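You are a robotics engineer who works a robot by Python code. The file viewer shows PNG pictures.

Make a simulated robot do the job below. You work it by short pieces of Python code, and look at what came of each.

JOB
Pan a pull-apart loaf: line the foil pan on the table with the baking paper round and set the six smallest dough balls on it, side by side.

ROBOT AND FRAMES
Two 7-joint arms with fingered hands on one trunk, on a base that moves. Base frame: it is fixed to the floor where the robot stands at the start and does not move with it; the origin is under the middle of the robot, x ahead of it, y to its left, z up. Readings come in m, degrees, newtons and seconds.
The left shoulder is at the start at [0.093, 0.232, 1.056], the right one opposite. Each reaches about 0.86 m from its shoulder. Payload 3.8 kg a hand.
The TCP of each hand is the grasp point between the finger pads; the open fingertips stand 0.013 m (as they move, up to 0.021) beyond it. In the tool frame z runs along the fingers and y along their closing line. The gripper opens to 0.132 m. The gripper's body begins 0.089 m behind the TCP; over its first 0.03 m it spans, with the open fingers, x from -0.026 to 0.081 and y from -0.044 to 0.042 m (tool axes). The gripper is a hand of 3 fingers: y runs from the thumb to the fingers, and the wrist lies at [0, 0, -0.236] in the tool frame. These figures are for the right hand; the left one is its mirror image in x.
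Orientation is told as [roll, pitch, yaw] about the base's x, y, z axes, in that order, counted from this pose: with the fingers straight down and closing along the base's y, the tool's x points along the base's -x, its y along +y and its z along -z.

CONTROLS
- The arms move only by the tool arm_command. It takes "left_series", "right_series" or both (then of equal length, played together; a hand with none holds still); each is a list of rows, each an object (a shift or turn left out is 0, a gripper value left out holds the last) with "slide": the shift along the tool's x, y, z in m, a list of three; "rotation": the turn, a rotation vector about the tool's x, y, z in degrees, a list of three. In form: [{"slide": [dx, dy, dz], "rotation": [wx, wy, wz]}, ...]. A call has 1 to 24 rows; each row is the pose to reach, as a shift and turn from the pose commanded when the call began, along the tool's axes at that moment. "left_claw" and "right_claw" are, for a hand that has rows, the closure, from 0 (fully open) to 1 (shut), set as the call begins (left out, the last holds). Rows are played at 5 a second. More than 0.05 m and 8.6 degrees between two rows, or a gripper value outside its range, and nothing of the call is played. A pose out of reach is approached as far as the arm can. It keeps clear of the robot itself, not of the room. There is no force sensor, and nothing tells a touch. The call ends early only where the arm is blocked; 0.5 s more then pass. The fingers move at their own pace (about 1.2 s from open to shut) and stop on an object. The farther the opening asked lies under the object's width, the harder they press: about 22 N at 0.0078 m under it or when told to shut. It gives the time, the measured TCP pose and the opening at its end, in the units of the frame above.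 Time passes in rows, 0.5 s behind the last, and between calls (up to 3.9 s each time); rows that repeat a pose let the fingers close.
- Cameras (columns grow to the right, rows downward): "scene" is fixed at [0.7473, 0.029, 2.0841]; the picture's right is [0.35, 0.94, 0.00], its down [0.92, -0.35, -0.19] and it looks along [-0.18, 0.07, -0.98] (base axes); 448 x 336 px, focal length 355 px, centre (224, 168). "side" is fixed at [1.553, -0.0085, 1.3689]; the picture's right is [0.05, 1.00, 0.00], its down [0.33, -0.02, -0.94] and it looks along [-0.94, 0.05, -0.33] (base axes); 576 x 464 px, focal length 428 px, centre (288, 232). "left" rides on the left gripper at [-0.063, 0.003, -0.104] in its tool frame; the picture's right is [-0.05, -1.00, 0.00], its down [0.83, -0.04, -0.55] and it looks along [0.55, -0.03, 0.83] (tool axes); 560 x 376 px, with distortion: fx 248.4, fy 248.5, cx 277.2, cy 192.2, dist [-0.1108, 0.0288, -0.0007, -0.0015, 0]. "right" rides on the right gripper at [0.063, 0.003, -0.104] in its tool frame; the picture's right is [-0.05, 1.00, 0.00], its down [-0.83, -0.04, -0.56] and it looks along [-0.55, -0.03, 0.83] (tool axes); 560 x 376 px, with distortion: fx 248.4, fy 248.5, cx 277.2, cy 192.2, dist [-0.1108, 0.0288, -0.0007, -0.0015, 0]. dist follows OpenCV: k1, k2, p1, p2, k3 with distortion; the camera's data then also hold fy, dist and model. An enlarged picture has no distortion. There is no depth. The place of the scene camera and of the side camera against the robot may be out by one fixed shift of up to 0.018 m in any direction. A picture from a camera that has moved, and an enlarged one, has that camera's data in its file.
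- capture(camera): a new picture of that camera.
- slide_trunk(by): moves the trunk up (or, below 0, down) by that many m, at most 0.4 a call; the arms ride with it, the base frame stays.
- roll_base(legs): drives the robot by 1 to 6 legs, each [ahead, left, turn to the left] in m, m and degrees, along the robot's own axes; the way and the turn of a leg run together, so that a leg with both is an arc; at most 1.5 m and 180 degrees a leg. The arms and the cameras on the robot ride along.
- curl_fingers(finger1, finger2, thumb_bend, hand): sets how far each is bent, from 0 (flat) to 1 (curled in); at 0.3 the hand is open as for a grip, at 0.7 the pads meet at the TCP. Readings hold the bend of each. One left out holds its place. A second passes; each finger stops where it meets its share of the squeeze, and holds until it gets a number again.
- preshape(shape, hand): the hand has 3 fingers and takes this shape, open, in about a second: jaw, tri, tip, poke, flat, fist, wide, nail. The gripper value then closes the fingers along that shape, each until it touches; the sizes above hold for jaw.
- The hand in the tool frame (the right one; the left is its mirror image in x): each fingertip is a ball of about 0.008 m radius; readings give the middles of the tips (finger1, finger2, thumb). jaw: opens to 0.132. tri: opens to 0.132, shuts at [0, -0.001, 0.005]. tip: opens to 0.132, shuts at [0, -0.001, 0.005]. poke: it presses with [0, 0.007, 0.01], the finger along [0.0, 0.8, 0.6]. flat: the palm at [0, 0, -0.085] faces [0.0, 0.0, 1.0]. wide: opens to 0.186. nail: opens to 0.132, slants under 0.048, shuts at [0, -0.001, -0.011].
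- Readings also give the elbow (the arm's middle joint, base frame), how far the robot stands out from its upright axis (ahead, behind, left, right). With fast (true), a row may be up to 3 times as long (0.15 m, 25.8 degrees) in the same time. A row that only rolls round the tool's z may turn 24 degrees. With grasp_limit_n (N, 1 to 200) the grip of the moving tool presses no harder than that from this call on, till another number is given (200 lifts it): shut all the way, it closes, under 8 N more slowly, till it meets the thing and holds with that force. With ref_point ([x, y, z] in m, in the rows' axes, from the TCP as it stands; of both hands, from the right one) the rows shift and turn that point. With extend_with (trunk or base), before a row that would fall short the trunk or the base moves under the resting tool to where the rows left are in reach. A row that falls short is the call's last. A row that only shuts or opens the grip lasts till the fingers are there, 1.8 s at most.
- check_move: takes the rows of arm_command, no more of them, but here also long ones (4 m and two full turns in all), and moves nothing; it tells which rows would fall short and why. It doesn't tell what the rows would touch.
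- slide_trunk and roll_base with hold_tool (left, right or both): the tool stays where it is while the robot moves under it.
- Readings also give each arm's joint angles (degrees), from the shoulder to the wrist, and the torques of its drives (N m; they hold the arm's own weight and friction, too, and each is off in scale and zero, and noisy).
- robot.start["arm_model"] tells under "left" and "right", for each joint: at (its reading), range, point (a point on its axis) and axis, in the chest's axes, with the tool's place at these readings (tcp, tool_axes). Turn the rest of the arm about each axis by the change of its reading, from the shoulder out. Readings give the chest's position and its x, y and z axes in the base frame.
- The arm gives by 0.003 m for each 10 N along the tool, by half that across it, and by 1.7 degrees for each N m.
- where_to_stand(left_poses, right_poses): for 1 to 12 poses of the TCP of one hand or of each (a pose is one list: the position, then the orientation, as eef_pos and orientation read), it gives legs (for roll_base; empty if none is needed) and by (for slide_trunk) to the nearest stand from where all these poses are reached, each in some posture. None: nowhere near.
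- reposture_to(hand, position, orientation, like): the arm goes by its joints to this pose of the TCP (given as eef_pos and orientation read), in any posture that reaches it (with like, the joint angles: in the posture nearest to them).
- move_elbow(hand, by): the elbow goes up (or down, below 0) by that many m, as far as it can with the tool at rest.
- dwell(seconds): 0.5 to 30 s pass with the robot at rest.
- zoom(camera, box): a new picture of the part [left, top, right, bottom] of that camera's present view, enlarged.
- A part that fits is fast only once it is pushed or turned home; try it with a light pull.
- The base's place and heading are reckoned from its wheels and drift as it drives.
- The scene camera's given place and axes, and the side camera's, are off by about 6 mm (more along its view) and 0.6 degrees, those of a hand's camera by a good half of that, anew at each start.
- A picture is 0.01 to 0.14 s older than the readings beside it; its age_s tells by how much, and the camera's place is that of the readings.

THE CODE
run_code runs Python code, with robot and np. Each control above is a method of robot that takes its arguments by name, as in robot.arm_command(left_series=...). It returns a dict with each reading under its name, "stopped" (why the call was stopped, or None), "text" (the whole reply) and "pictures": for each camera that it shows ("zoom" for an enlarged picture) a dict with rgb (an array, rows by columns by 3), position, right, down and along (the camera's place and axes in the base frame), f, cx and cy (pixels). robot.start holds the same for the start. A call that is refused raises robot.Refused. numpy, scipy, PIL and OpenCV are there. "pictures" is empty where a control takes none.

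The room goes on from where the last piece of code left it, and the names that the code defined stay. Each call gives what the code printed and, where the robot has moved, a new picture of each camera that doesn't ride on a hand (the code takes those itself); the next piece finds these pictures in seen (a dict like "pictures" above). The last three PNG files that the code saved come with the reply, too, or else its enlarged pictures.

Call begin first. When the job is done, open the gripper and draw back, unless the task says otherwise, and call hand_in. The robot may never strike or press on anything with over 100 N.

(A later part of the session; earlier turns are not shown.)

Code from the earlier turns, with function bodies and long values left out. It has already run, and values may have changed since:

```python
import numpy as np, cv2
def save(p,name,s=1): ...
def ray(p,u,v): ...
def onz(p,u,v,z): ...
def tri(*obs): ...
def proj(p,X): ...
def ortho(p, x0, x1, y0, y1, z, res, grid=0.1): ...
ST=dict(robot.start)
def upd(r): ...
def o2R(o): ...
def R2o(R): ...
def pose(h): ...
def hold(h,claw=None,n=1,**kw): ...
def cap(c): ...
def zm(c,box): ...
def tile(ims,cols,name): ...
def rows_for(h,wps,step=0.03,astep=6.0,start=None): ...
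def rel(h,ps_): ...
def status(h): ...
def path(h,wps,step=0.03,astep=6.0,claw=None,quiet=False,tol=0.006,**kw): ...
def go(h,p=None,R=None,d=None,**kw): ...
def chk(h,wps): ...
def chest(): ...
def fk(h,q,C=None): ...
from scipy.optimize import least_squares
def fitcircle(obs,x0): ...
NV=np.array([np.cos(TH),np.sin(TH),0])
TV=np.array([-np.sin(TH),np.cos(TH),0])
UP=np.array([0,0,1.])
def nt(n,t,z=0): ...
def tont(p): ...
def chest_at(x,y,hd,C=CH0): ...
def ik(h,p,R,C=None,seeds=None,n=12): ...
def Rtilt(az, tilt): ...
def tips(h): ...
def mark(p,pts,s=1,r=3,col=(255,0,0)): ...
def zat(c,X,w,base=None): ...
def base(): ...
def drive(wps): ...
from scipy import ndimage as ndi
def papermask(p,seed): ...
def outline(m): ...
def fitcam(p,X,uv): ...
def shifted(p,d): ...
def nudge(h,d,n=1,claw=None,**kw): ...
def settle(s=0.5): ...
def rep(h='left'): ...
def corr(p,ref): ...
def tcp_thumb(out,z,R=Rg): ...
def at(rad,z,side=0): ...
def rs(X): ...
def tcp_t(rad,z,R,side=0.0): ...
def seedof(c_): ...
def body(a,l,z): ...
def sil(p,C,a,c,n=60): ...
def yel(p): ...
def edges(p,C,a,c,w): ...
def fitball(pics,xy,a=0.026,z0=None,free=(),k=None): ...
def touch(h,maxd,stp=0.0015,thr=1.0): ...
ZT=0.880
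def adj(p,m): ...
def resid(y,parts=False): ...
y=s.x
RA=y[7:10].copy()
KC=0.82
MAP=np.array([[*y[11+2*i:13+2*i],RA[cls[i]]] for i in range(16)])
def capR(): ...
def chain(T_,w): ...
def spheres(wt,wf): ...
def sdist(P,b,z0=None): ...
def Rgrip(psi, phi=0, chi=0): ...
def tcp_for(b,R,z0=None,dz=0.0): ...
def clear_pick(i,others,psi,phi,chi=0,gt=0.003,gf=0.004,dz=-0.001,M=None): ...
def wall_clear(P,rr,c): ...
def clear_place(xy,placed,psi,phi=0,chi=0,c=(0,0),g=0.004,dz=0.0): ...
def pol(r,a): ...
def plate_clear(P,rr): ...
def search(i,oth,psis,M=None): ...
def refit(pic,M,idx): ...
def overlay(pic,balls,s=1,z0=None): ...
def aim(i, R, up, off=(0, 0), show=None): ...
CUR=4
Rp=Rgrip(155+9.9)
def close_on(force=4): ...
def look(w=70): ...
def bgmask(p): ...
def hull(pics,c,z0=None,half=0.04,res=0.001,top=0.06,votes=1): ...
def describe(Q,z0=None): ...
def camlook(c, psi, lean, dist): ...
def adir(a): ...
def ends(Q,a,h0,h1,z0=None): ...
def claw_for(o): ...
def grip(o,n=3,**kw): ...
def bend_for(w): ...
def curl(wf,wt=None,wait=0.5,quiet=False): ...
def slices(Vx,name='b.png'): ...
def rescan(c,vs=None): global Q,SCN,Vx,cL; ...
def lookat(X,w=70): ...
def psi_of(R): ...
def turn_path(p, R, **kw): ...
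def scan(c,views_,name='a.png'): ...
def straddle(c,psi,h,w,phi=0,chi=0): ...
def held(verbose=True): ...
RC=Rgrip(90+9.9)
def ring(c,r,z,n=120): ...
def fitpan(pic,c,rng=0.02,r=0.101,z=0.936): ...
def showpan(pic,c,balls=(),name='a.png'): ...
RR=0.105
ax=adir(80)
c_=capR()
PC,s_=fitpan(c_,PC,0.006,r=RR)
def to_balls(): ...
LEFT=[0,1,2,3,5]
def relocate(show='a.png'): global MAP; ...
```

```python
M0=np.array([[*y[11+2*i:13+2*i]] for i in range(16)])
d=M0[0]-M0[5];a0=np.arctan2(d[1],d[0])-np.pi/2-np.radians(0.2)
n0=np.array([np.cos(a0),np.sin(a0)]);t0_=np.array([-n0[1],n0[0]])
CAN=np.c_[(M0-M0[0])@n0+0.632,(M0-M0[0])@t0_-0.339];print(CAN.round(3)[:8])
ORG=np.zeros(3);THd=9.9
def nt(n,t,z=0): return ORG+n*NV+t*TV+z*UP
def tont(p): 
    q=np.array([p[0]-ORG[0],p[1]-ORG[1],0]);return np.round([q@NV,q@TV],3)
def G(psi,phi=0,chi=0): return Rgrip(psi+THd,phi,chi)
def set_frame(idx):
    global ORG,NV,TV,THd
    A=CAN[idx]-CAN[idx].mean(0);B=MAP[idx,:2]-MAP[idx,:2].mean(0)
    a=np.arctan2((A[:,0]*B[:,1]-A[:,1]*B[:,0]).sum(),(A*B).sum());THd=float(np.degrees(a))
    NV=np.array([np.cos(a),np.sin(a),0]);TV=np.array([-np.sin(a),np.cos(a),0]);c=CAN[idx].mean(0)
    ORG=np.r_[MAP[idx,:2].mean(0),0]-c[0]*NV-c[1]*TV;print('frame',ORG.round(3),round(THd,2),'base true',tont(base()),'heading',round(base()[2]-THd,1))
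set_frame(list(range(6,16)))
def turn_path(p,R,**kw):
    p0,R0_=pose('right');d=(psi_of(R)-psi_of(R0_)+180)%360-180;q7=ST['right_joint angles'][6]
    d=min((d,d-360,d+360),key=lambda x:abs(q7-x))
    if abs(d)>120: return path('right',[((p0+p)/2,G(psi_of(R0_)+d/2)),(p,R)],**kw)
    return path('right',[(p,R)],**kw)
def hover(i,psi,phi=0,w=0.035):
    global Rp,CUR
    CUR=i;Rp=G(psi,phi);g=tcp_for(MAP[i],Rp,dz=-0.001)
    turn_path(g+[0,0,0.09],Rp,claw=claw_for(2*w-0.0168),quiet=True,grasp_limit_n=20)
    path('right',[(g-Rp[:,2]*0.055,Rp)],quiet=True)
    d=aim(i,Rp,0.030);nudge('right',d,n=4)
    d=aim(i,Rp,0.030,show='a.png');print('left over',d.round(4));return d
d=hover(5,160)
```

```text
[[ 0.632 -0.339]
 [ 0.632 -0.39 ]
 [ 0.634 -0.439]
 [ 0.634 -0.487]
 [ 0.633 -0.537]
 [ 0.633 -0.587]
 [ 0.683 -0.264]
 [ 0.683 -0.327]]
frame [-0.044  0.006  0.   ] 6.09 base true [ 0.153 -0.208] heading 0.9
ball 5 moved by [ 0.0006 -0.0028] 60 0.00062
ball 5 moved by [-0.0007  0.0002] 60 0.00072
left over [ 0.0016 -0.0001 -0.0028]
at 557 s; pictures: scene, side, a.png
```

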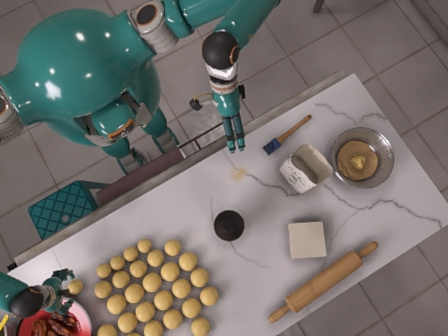

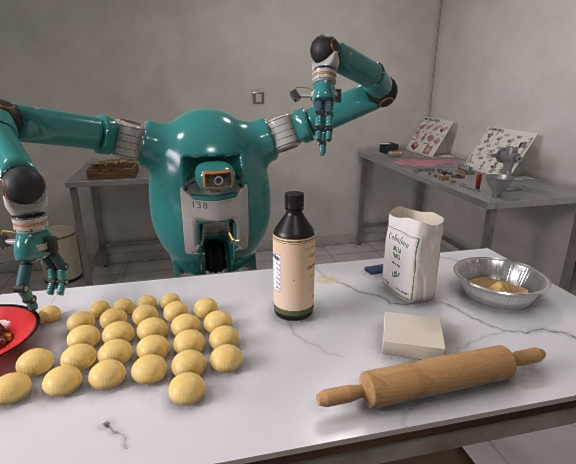

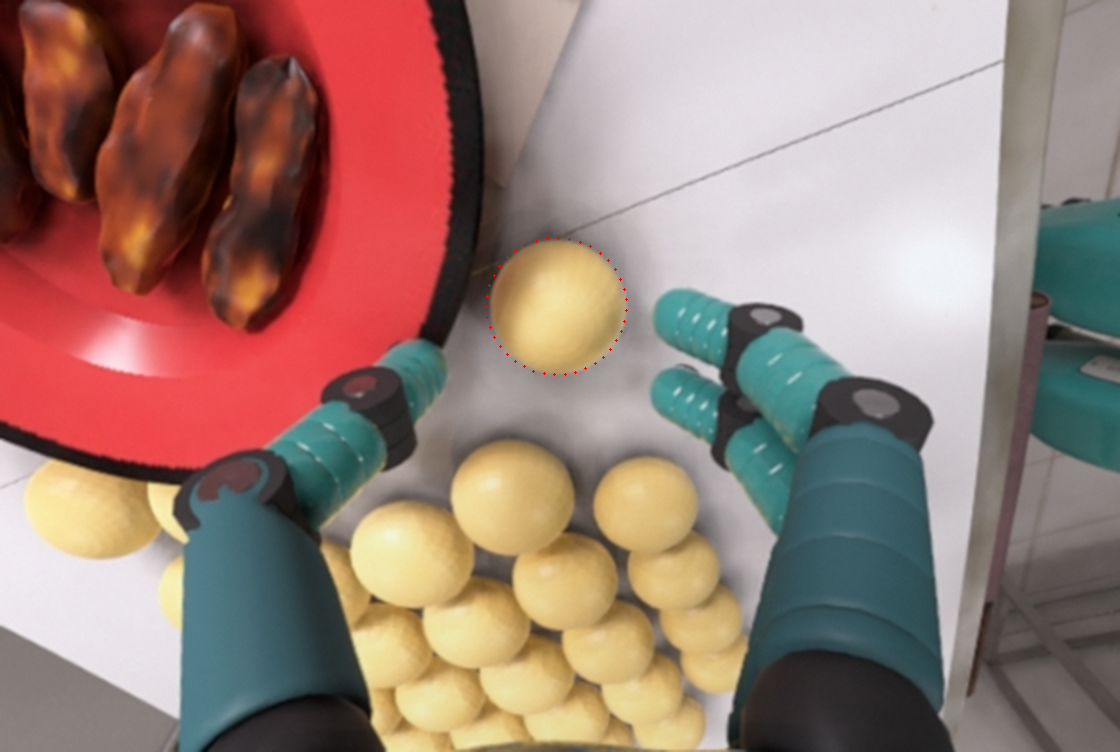

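```python
nudge('right',[0,0,0.04],n=3)
d=hover(5,60)
def descend(d,h=0.0113,n=7):
    nudge('right',d*[1,1,0])
    p,R=pose('right');low=(tips('right')[:,2]).min()-ZT
    nudge('right',R[:,2]*(low-h-0.004)/(-R[2,2]),n=n);settle()
    low=(tips('right')[:,2]).min()-ZT
    nudge('right',[0,0,-(low-h)],n=2);settle()
    pic=capR();f=refit(pic,MAP,[CUR]);p,R=pose('right');C=np.r_[f[CUR][0],ZT+0.0184]
    print('tips h',(tips('right')[:,2]-ZT).round(4),'ball in tool',(R.T@(C-p)).round(4),ST['right_joint torques']);return R.T@(C-p)
bt=descend(d)
tile(list(look()),2,'b.png')
```

```text
ball 5 moved by [-0.0035  0.0007] 60 0.00053
ball 5 moved by [0.0005 0.0011] 60 0.00043
left over [ 0.0006  0.0015 -0.0011]
tips h [0.0114 0.0115 0.0114] ball in tool [ 0.0007  0.0001 -0.0025] [13.14, 3.28, 5.27, -1.43, 0.22, -0.02, -0.04]
at 569 s; pictures: scene, side, a.png, b.png
```

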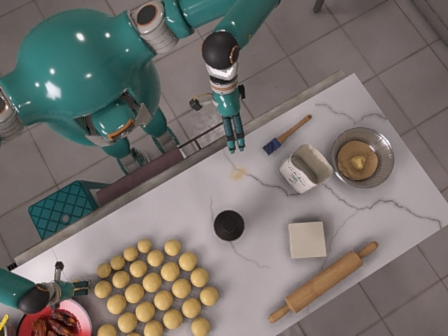

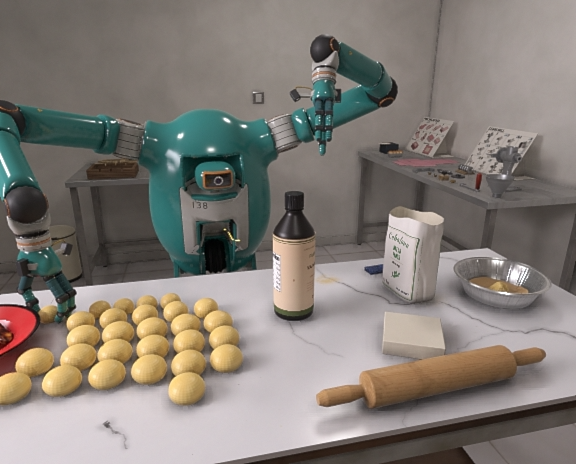

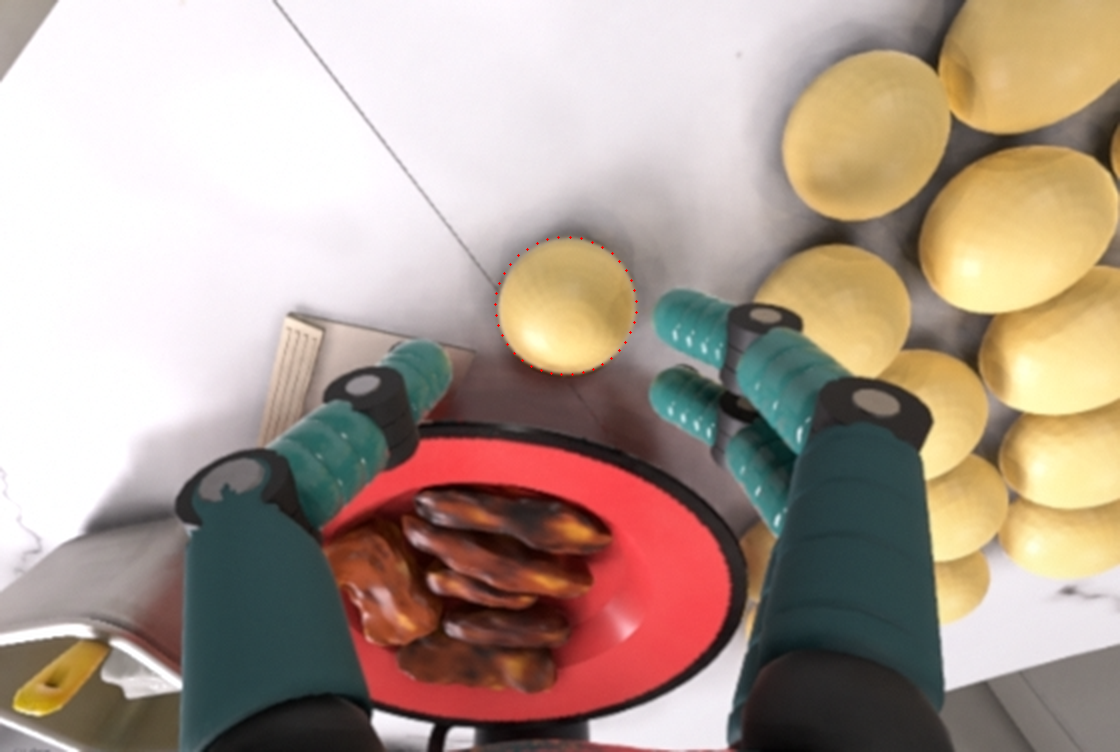

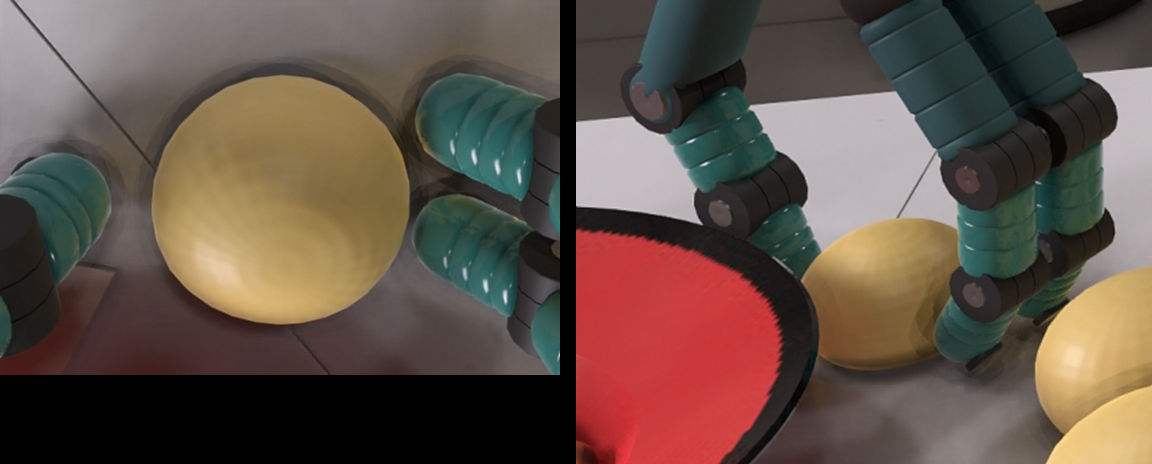

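```python
hold('right',None,n=1,grasp_limit_n=5)
curl(0.0285,0.031,wait=1.0);ims=list(look())
curl(0.0243,0.027,wait=1.5);ims+=list(look())
nudge('right',[0,0,0.012],n=6);settle(2.0);ims+=list(look());print(ST['right_fingertips'])
tile(ims,2,'a.png')
```

```text
asked 0.0285 0.031 opening 0.0486 [[0.0121, 0.0294, 0.0061], [-0.012, 0.0299, 0.0042], [0.0, -0.0326, 0.0044]] [0.57, 0.57, 0.56]
asked 0.0243 0.027 opening 0.0401 [[0.0119, 0.0244, 0.0054], [-0.0119, 0.0253, 0.0046], [-0.0007, -0.0292, 0.003]] [0.6, 0.6, 0.58]
[[0.0119, 0.0244, 0.0054], [-0.0119, 0.0253, 0.0046], [-0.0007, -0.0292, 0.003]]
at 577 s; pictures: scene, side, a.png
```

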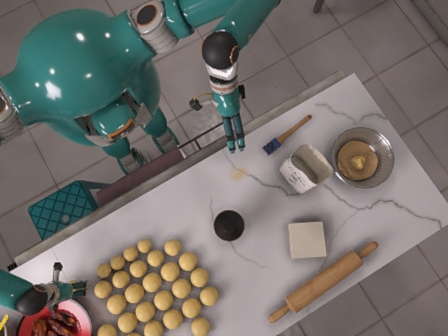

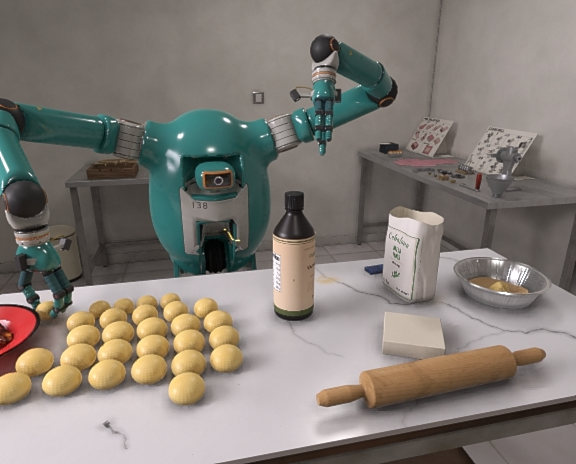

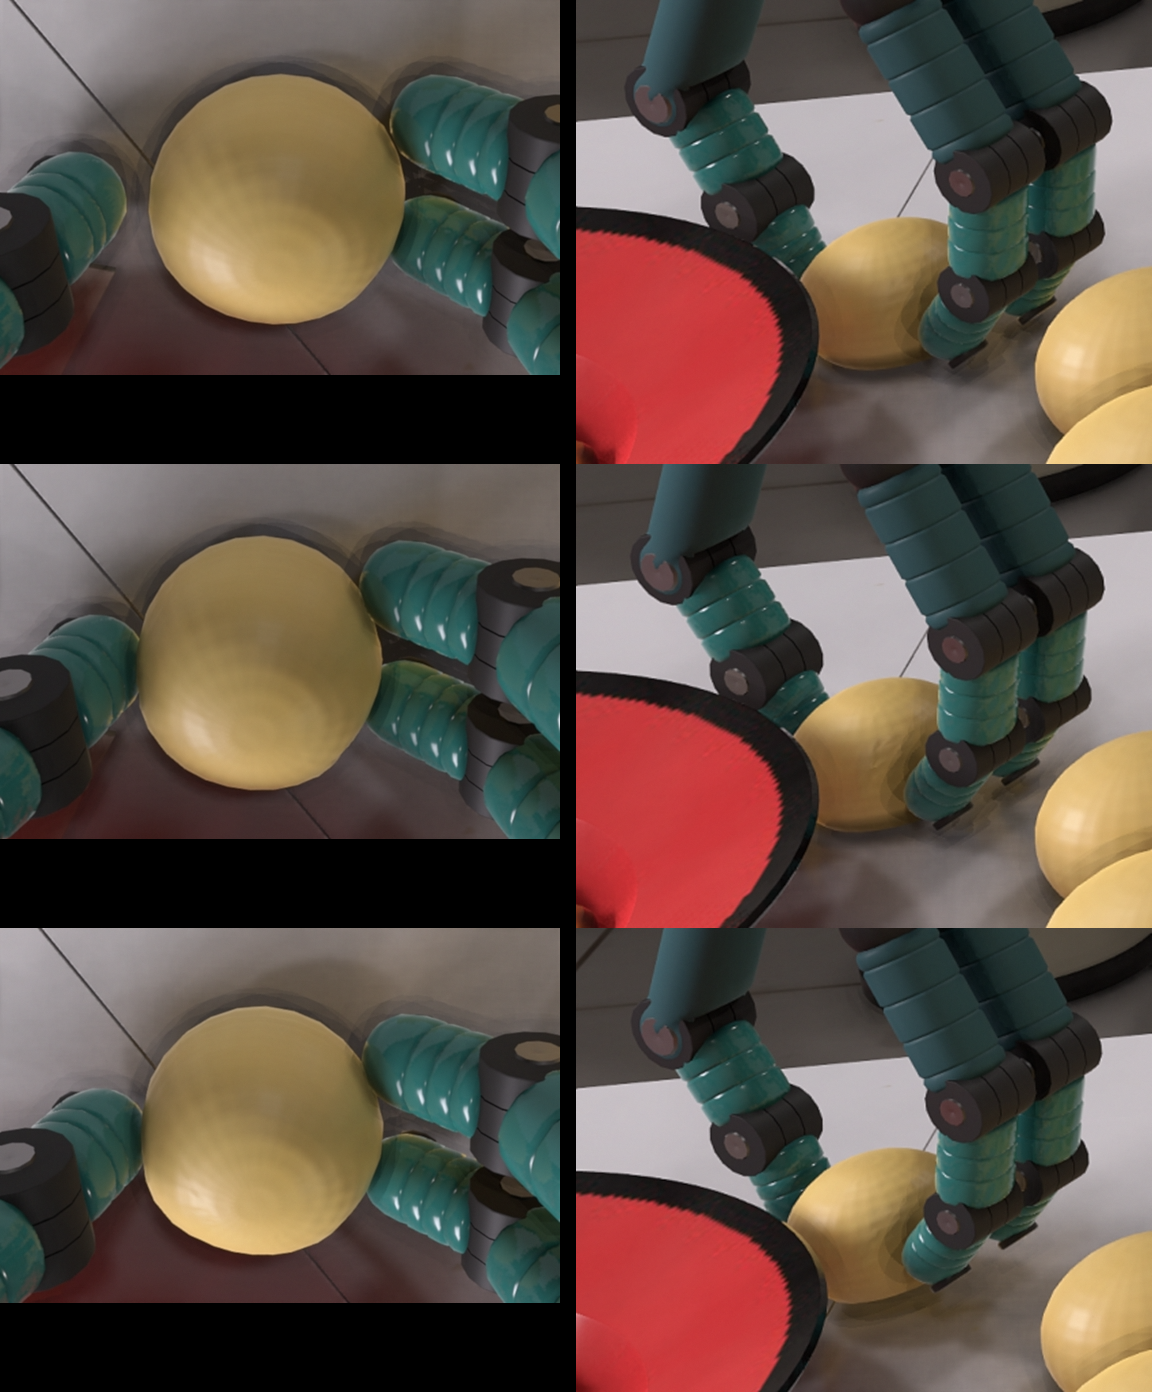

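```python
upd(robot.curl_fingers(thumb_bend=bend_for(0.025),hand='right'));settle(1.5);print(ST['right_fingertips']);ims=list(look())
def inhand():
    p,R=pose('right');c_=capR();C=p+R@[0,0,-0.003]
    r=fitball([c_],C[:2],RA[0],z0=C[2]-0.0184,free=('fixa','z'))
    if r is None: print('no ball');return None,c_
    x,n,e=r;B=R.T@(np.array([x[0],x[1],x[4]+0.0184])-p);print('ball in tool',B.round(4),n,round(e,5),'tips',[t[1] for t in ST['right_fingertips']]);return B,c_
inhand()
p,R=pose('right')
path('right',[(p+[0,0,0.025],R),(nt(0.555,-0.54,0.935),G(90))],step=0.006,astep=3);settle();inhand();ims+=list(look())
tile(ims,2,'a.png')
```

```text
[[0.0119, 0.0244, 0.0054], [-0.0119, 0.0253, 0.0046], [-0.0007, -0.026, 0.0049]]
ball in tool [-0.0034 -0.0034  0.0035] 53 0.00073 tips [0.0244, 0.0253, -0.026]
right pos [0.5652, -0.4722, 0.9352] ori [0.1, 0.3, 6.2] open 0.0375 q [107.3, 85.1, -112.9, 114.0, 100.8, -64.0, -45.8] elbow [0.3724, -0.6617, 1.299]
ball in tool [-0.0041 -0.0036  0.0068] 52 0.00061 tips [0.0244, 0.0253, -0.026]
at 584 s; pictures: scene, side, a.png
```

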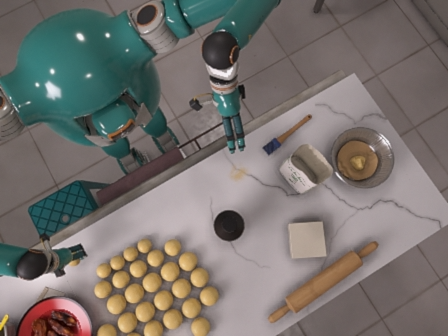

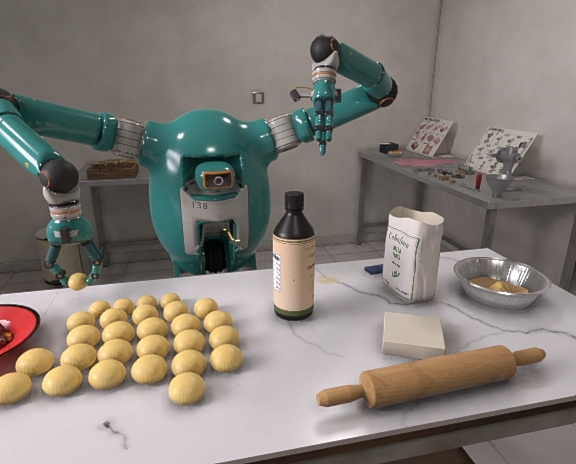

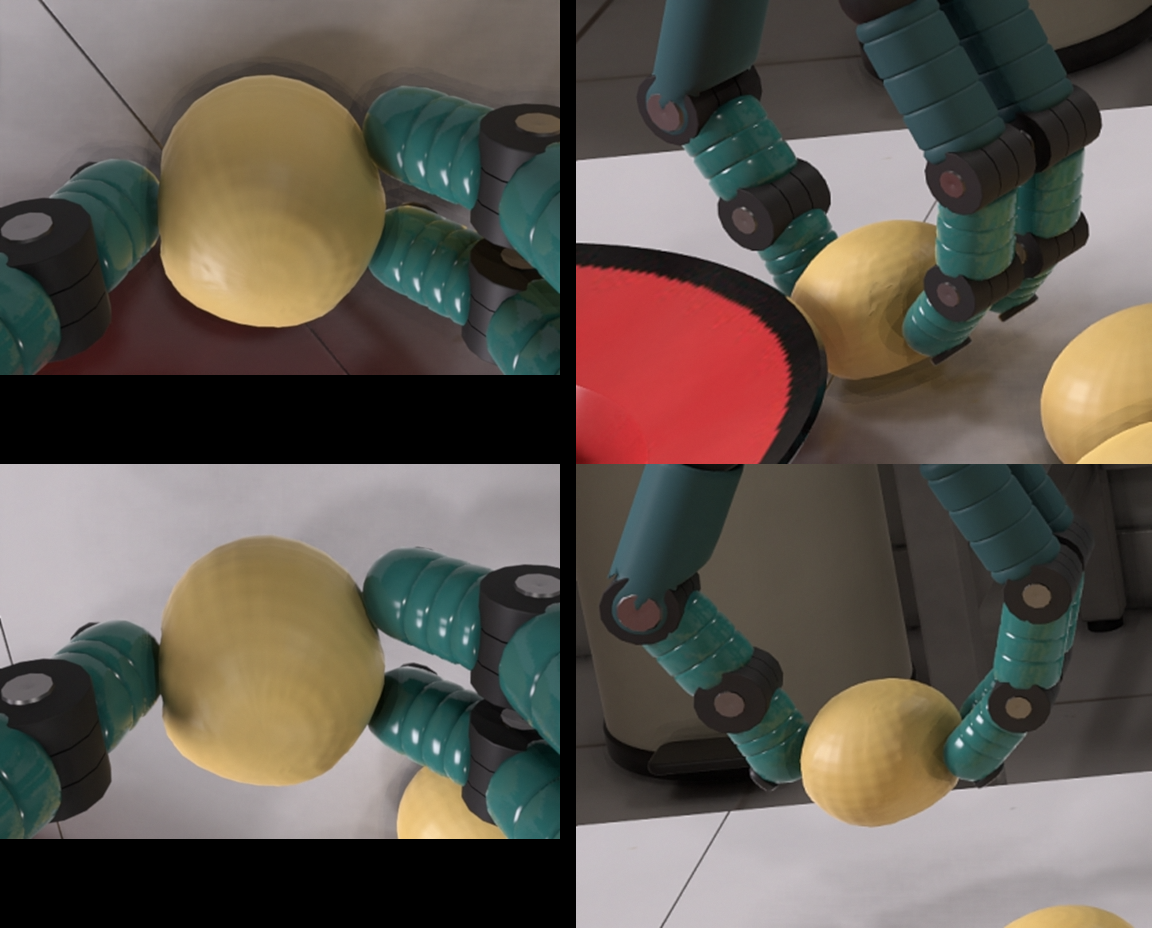

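```python
def outline_c():
    c_=cap('right');z=zm('right',[220,130,340,230]);Y=yel(z);m=ndi.binary_opening(Y>35,iterations=3);l,n=ndi.label(m);H,W=m.shape;k=l[H//2,W//2];m=l==k
    ys,xs=np.nonzero(m);print('area',m.sum(),'cm %.1f %.1f'%(xs.mean(),ys.mean()),'rows',ys.min(),ys.max(),'cols',xs.min(),xs.max());return z
a=outline_c()
nudge('right',[0,0,-0.02],n=6);outline_c()
settle(5);outline_c();settle(5);b=outline_c()
tile([a,b,look()[1]],3,'a.png')
```

```text
area 64532 cm 265.5 197.4 rows 45 346 cols 137 406
area 65087 cm 265.3 196.1 rows 43 346 cols 136 406
area 64740 cm 265.7 196.0 rows 43 346 cols 137 406
area 64914 cm 265.7 195.8 rows 43 346 cols 137 406
at 596 s; pictures: scene, side, a.png
```

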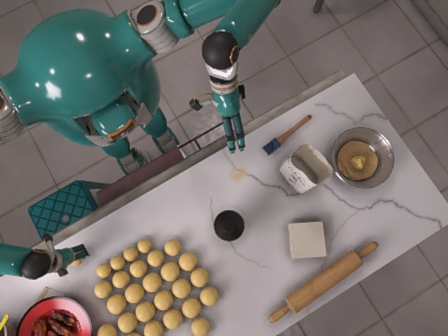

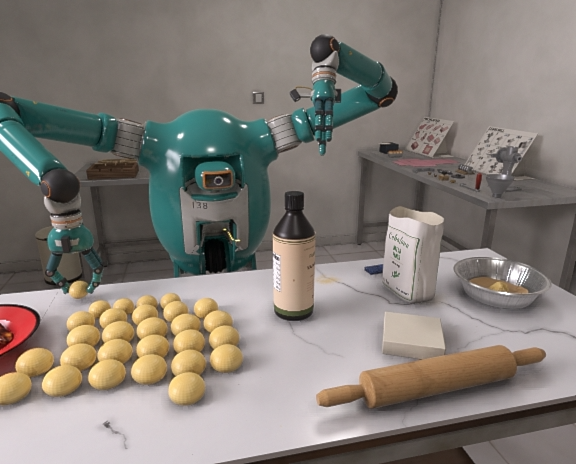

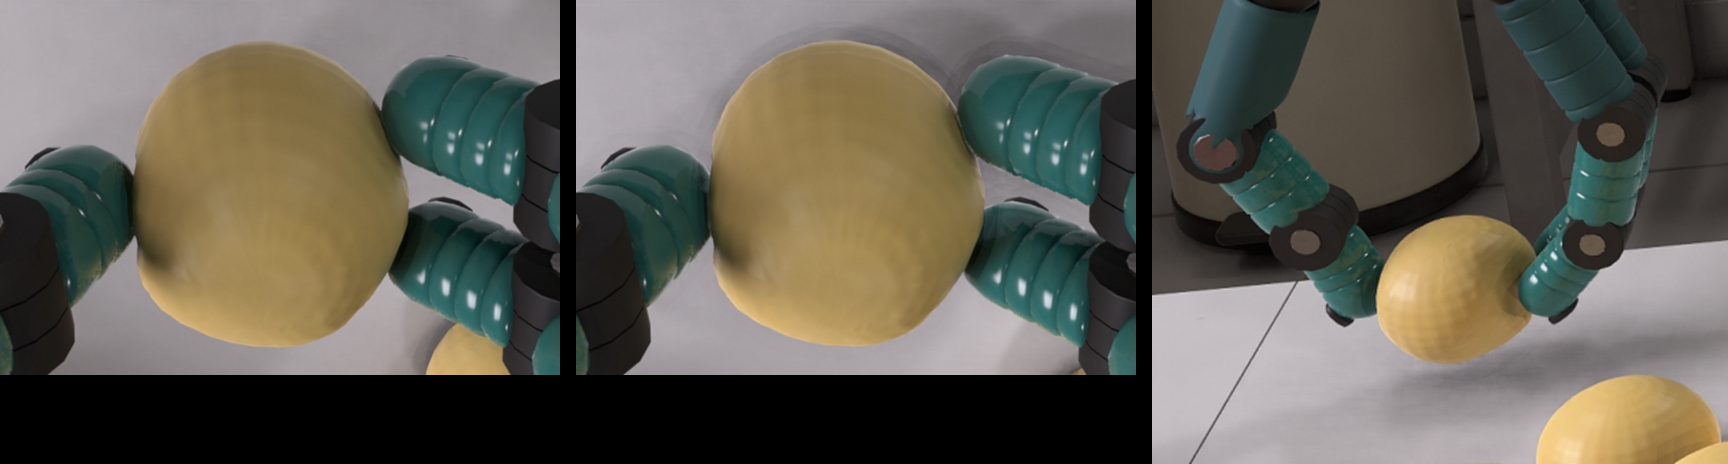

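```python
def carry():
    b=tont(base())
    path('right',[(nt(0.555,tont(pose('right')[0])[1],0.935),G(90))],step=0.005,astep=3,quiet=True)
    path('right',[(nt(0.555,b[1]-0.14,0.935),G(90))],step=0.01,quiet=True);outline_c()
    B,_=inhand()
    if B is None or np.linalg.norm(B)>0.02: raise RuntimeError('ball lost')
    drive([(b[0]-0.005,0.18,None)]);outline_c();B,c_=inhand()
    if B is None or np.linalg.norm(B)>0.02: raise RuntimeError('ball lost')
    print('hand',tont(pose('right')[0]));return c_
c_=carry();save(c_,'a.png',1.5)
```

```text
area 71068 cm 275.8 214.0 rows 44 374 cols 138 430
ball in tool [-0.0038 -0.0029  0.0055] 41 0.00058 tips [0.0244, 0.0253, -0.026]
base [0.076  0.1945 6.9   ] [0.139 0.175] t 605.4
area 63785 cm 265.1 195.9 rows 44 345 cols 137 406
ball in tool [-0.0029 -0.0023  0.0075] 51 0.00061 tips [0.0244, 0.0253, -0.026]
hand [0.548 0.038]
at 605 s; pictures: scene, side, a.png
```

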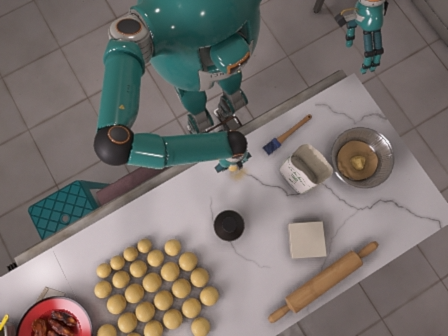

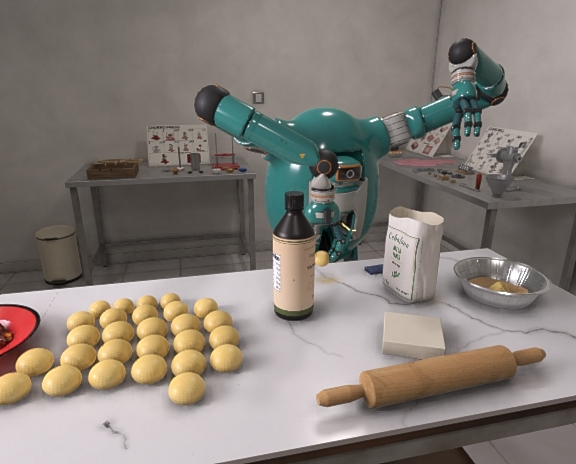

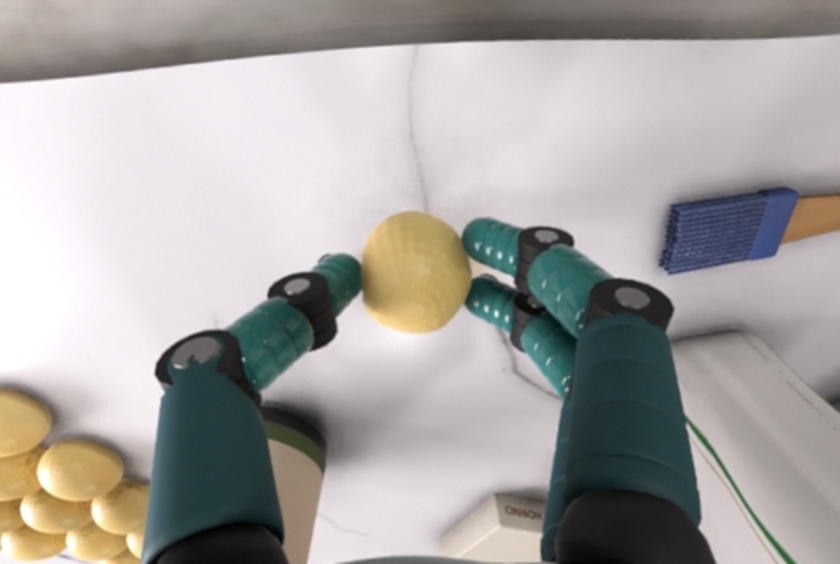

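```python
PANT=np.array([0.745,0.418])
def to_pan():
    global PC
    b=tont(base());drive([(b[0],0.60,None)])
    go('right',d=[0,0,0.05],step=0.006,quiet=True)
    drive([(0.205,0.62,None)])
    B,_=inhand()
    if B is None or np.linalg.norm(B)>0.02: raise RuntimeError('ball lost')
    path('right',[(nt(PANT[0],PANT[1],0.985),G(90))],step=0.01,quiet=True);settle()
    B,c_=inhand();PC,s_=fitpan(c_,nt(*PANT),0.026,r=RR);print('pan',PC.round(4),tont(PC),round(s_));return c_
c_=to_pan();showpan(c_,PC)
```

```text
base [0.0349 0.6185 6.7   ] [0.143 0.601] t 609.8
base [0.0951 0.6485 6.7   ] [0.206 0.624] t 613.4
ball in tool [-0.0027 -0.0035  0.0057] 54 0.00086 tips [0.0244, 0.0253, -0.026]
ball in tool [-0.0111 -0.0023  0.0158] 41 0.00062 tips [0.0244, 0.0253, -0.026]
pan [0.6626 0.4874] [0.754 0.404] 1579
at 618 s; pictures: scene, side, a.png
```

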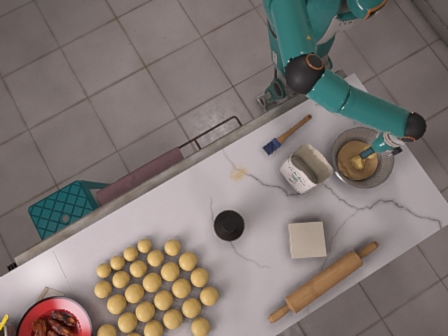

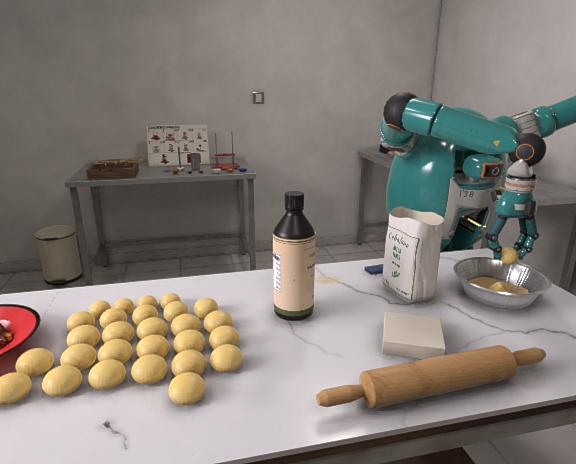

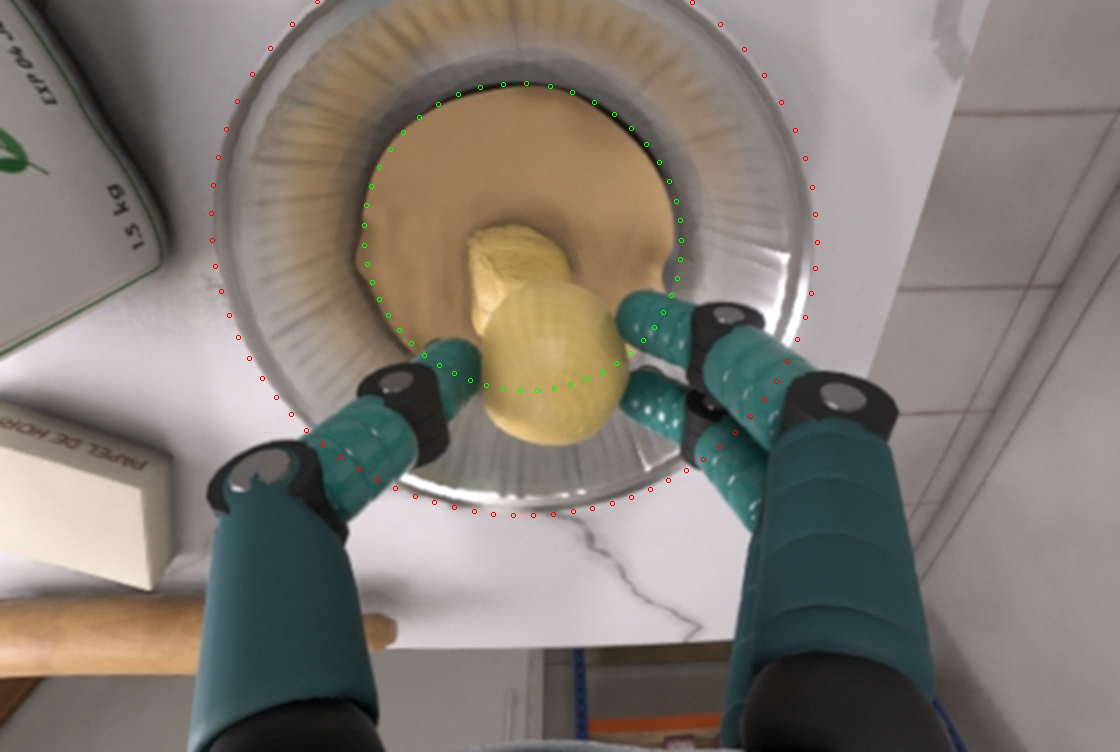

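```python
def fitpan2(pic,c,rng=0.005):
    res=[(*fitpan(pic,c,rng,r=r_)[::-1],r_) for r_ in (0.101,0.1025,0.104,0.1055,0.107)]
    s_,cc,r_=max(res,key=lambda t:t[0]);print('pan',cc.round(4),'r',r_,round(s_));return cc,r_
def slot(az,r): return np.r_[PC,0]+adir(az)*r
BT=np.array([-0.001,-0.0015,0])
def over_slot(az,r,psi,z=0.912):
    global PC,RR
    R=G(psi)
    tg=slot(az,r)-R@BT;tg[2]=0.975
    turn_path(tg,R,step=0.008,astep=4,quiet=True);settle()
    c_=capR();PC,RR=fitpan2(c_,PC)
    tg=slot(az,r)-R@BT;tg[2]=0.945
    nudge('right',tg-pose('right')[0],n=6);settle();c_=capR();PC,RR=fitpan2(c_,PC)
    showpan(c_,PC,[[*slot(az,r)[:2],0.0225]],name='a.png');return c_
def lower_in(az,r,z=0.9095):
    p,R=pose('right');tg=slot(az,r)-R@BT;tg[2]=p[2]
    nudge('right',tg-p);nudge('right',[0,0,z-pose('right')[0][2]],n=9);settle();rep('right')
    c_=capR();showpan(c_,PC,[[*slot(az,r)[:2],0.0225]],name='b.png');return c_
c_=over_slot(-67,0.048,32)
```

```text
pan [0.6606 0.4864] r 0.104 1123
pan [0.6606 0.4849] r 0.104 1371
at 623 s; pictures: scene, side, a.png
```

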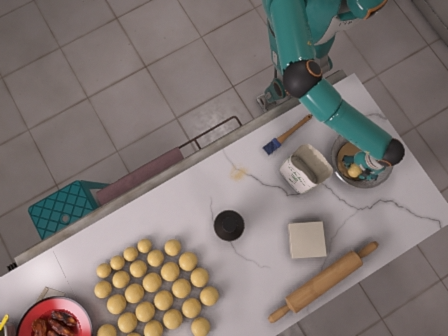

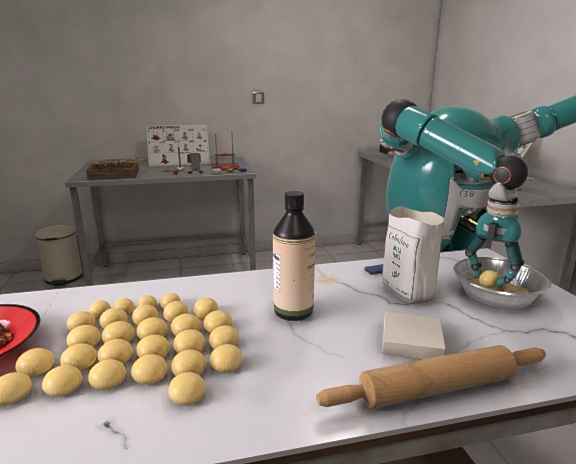

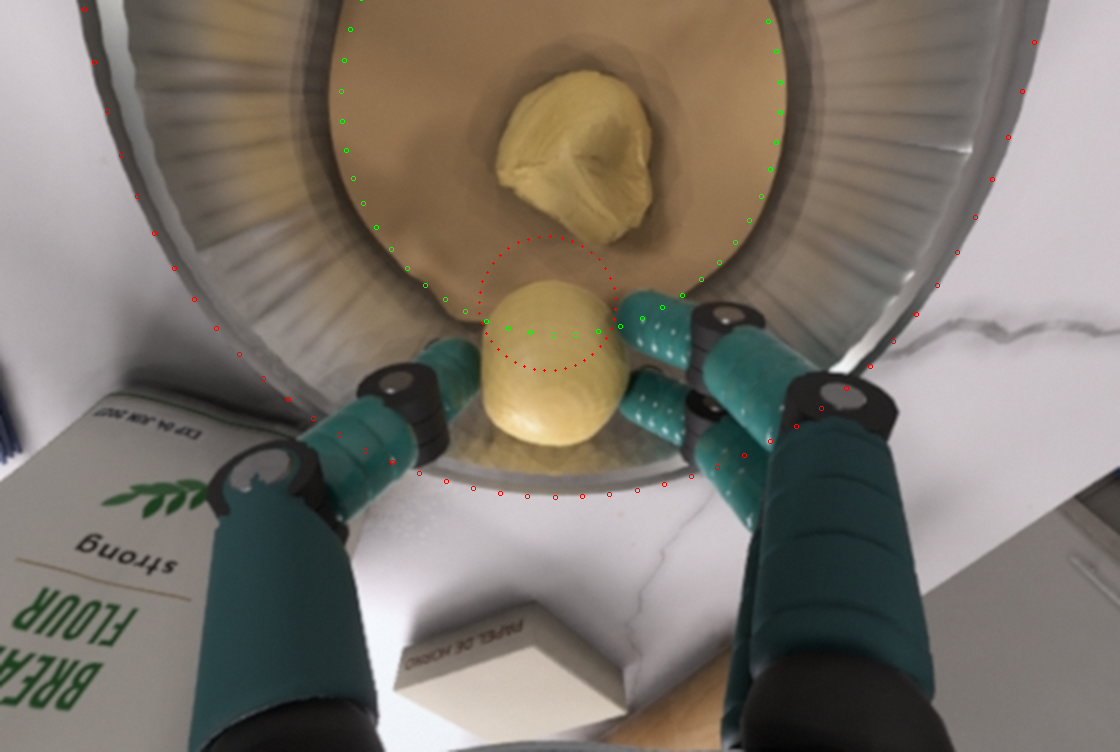

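```python
t_before=np.array(ST['right_joint torques'])
c_=lower_in(-67,0.0485);print(np.array(ST['right_joint torques'])-t_before)
tile([zat('scene',[0.665,0.544,0.90],75),zat('side',[0.665,0.544,0.92],110)],2,'c.png')
```

```text
[0.6857, 0.4442, 0.91] [-0.2, 0.3, -52.0] tipz [0.9046 0.9052 0.9052] [[0.0119, 0.0244, 0.0054], [-0.0119, 0.0253, 0.0046], [-0.0007, -0.026, 0.0049]] [17.6, 4.62, 4.84, -2.04, 0.15, 0.01, -0.05]
[ 0.13  0.65 -0.06  0.18 -0.06  0.05 -0.01]
at 627 s; pictures: scene, side, b.png, c.png
```

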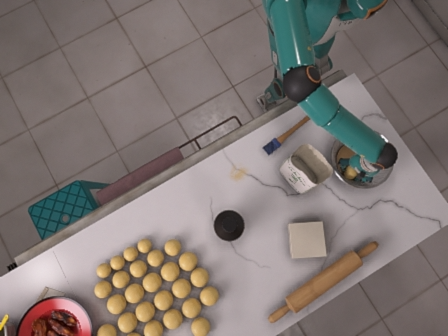

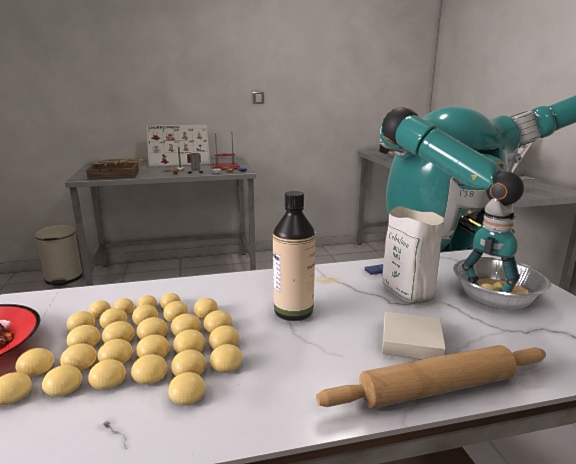

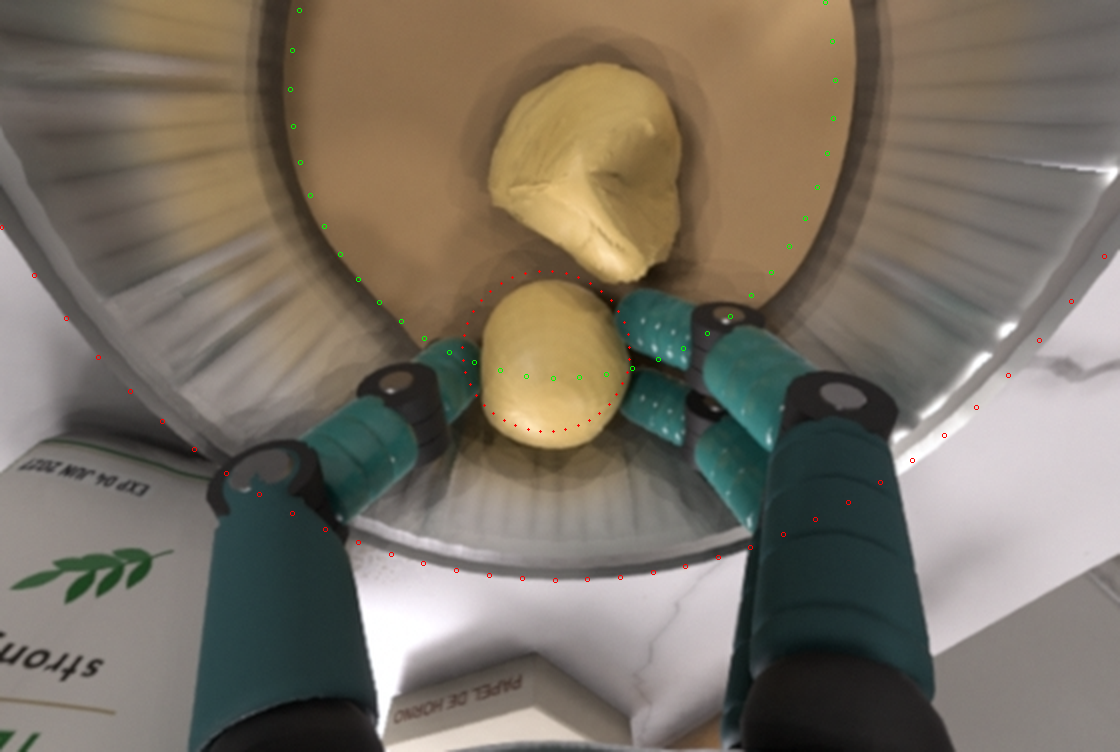

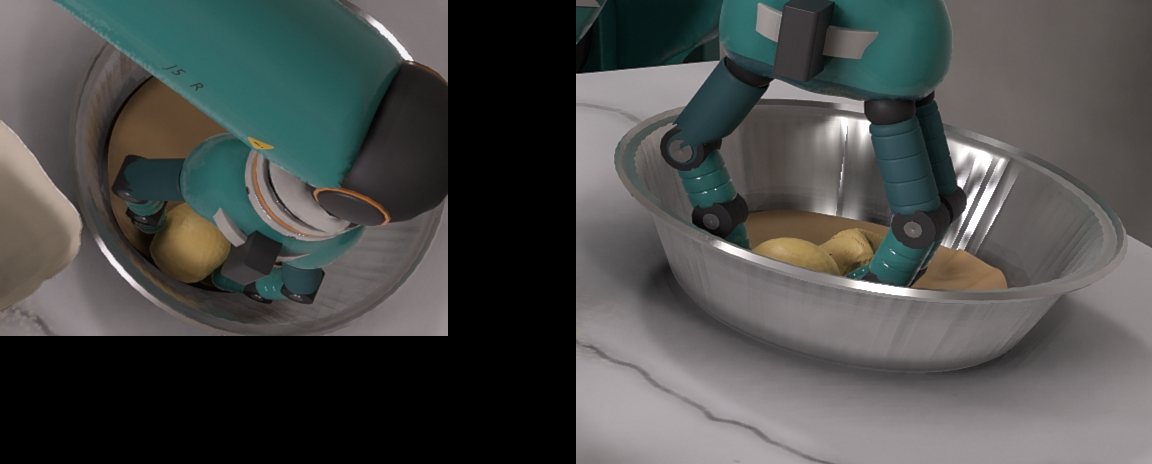

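```python
nudge('right',-adir(-67)*0.002+[0,0,-0.0015],n=2)
def release(wf=0.0315,wt=0.034):
    curl(0.028,0.030,wait=0.5);curl(wf,wt,wait=1.0)
    a=capR()
    nudge('right',[0,0,0.03],n=8);nudge('right',[0,0,0.04],n=4);settle(1.0)
    return a
a=release()
path('right',[(np.r_[PC,0.985]-NV*0.01,G(90))],claw=0.2,step=0.02,quiet=True,grasp_limit_n=20);settle(1.0)
c_=capR();PC,RR=fitpan2(c_,PC);showpan(c_,PC,[[*slot(-67,0.0475)[:2],0.0225]],name='a.png')
save(a,'b.png',1.5)
```

```text
asked 0.028 0.03 opening 0.0444 [[0.0129, 0.0285, 0.0064], [-0.0121, 0.0282, 0.0051], [-0.0001, -0.0314, 0.0049]] [0.58, 0.58, 0.57]
asked 0.0315 0.034 opening 0.0516 [[0.0111, 0.0296, 0.0059], [-0.0119, 0.0306, 0.0047], [-0.0004, -0.0349, 0.0047]] [0.56, 0.56, 0.55]
pan [0.6631 0.4849] r 0.104 2106
at 638 s; pictures: scene, side, a.png, b.png
```

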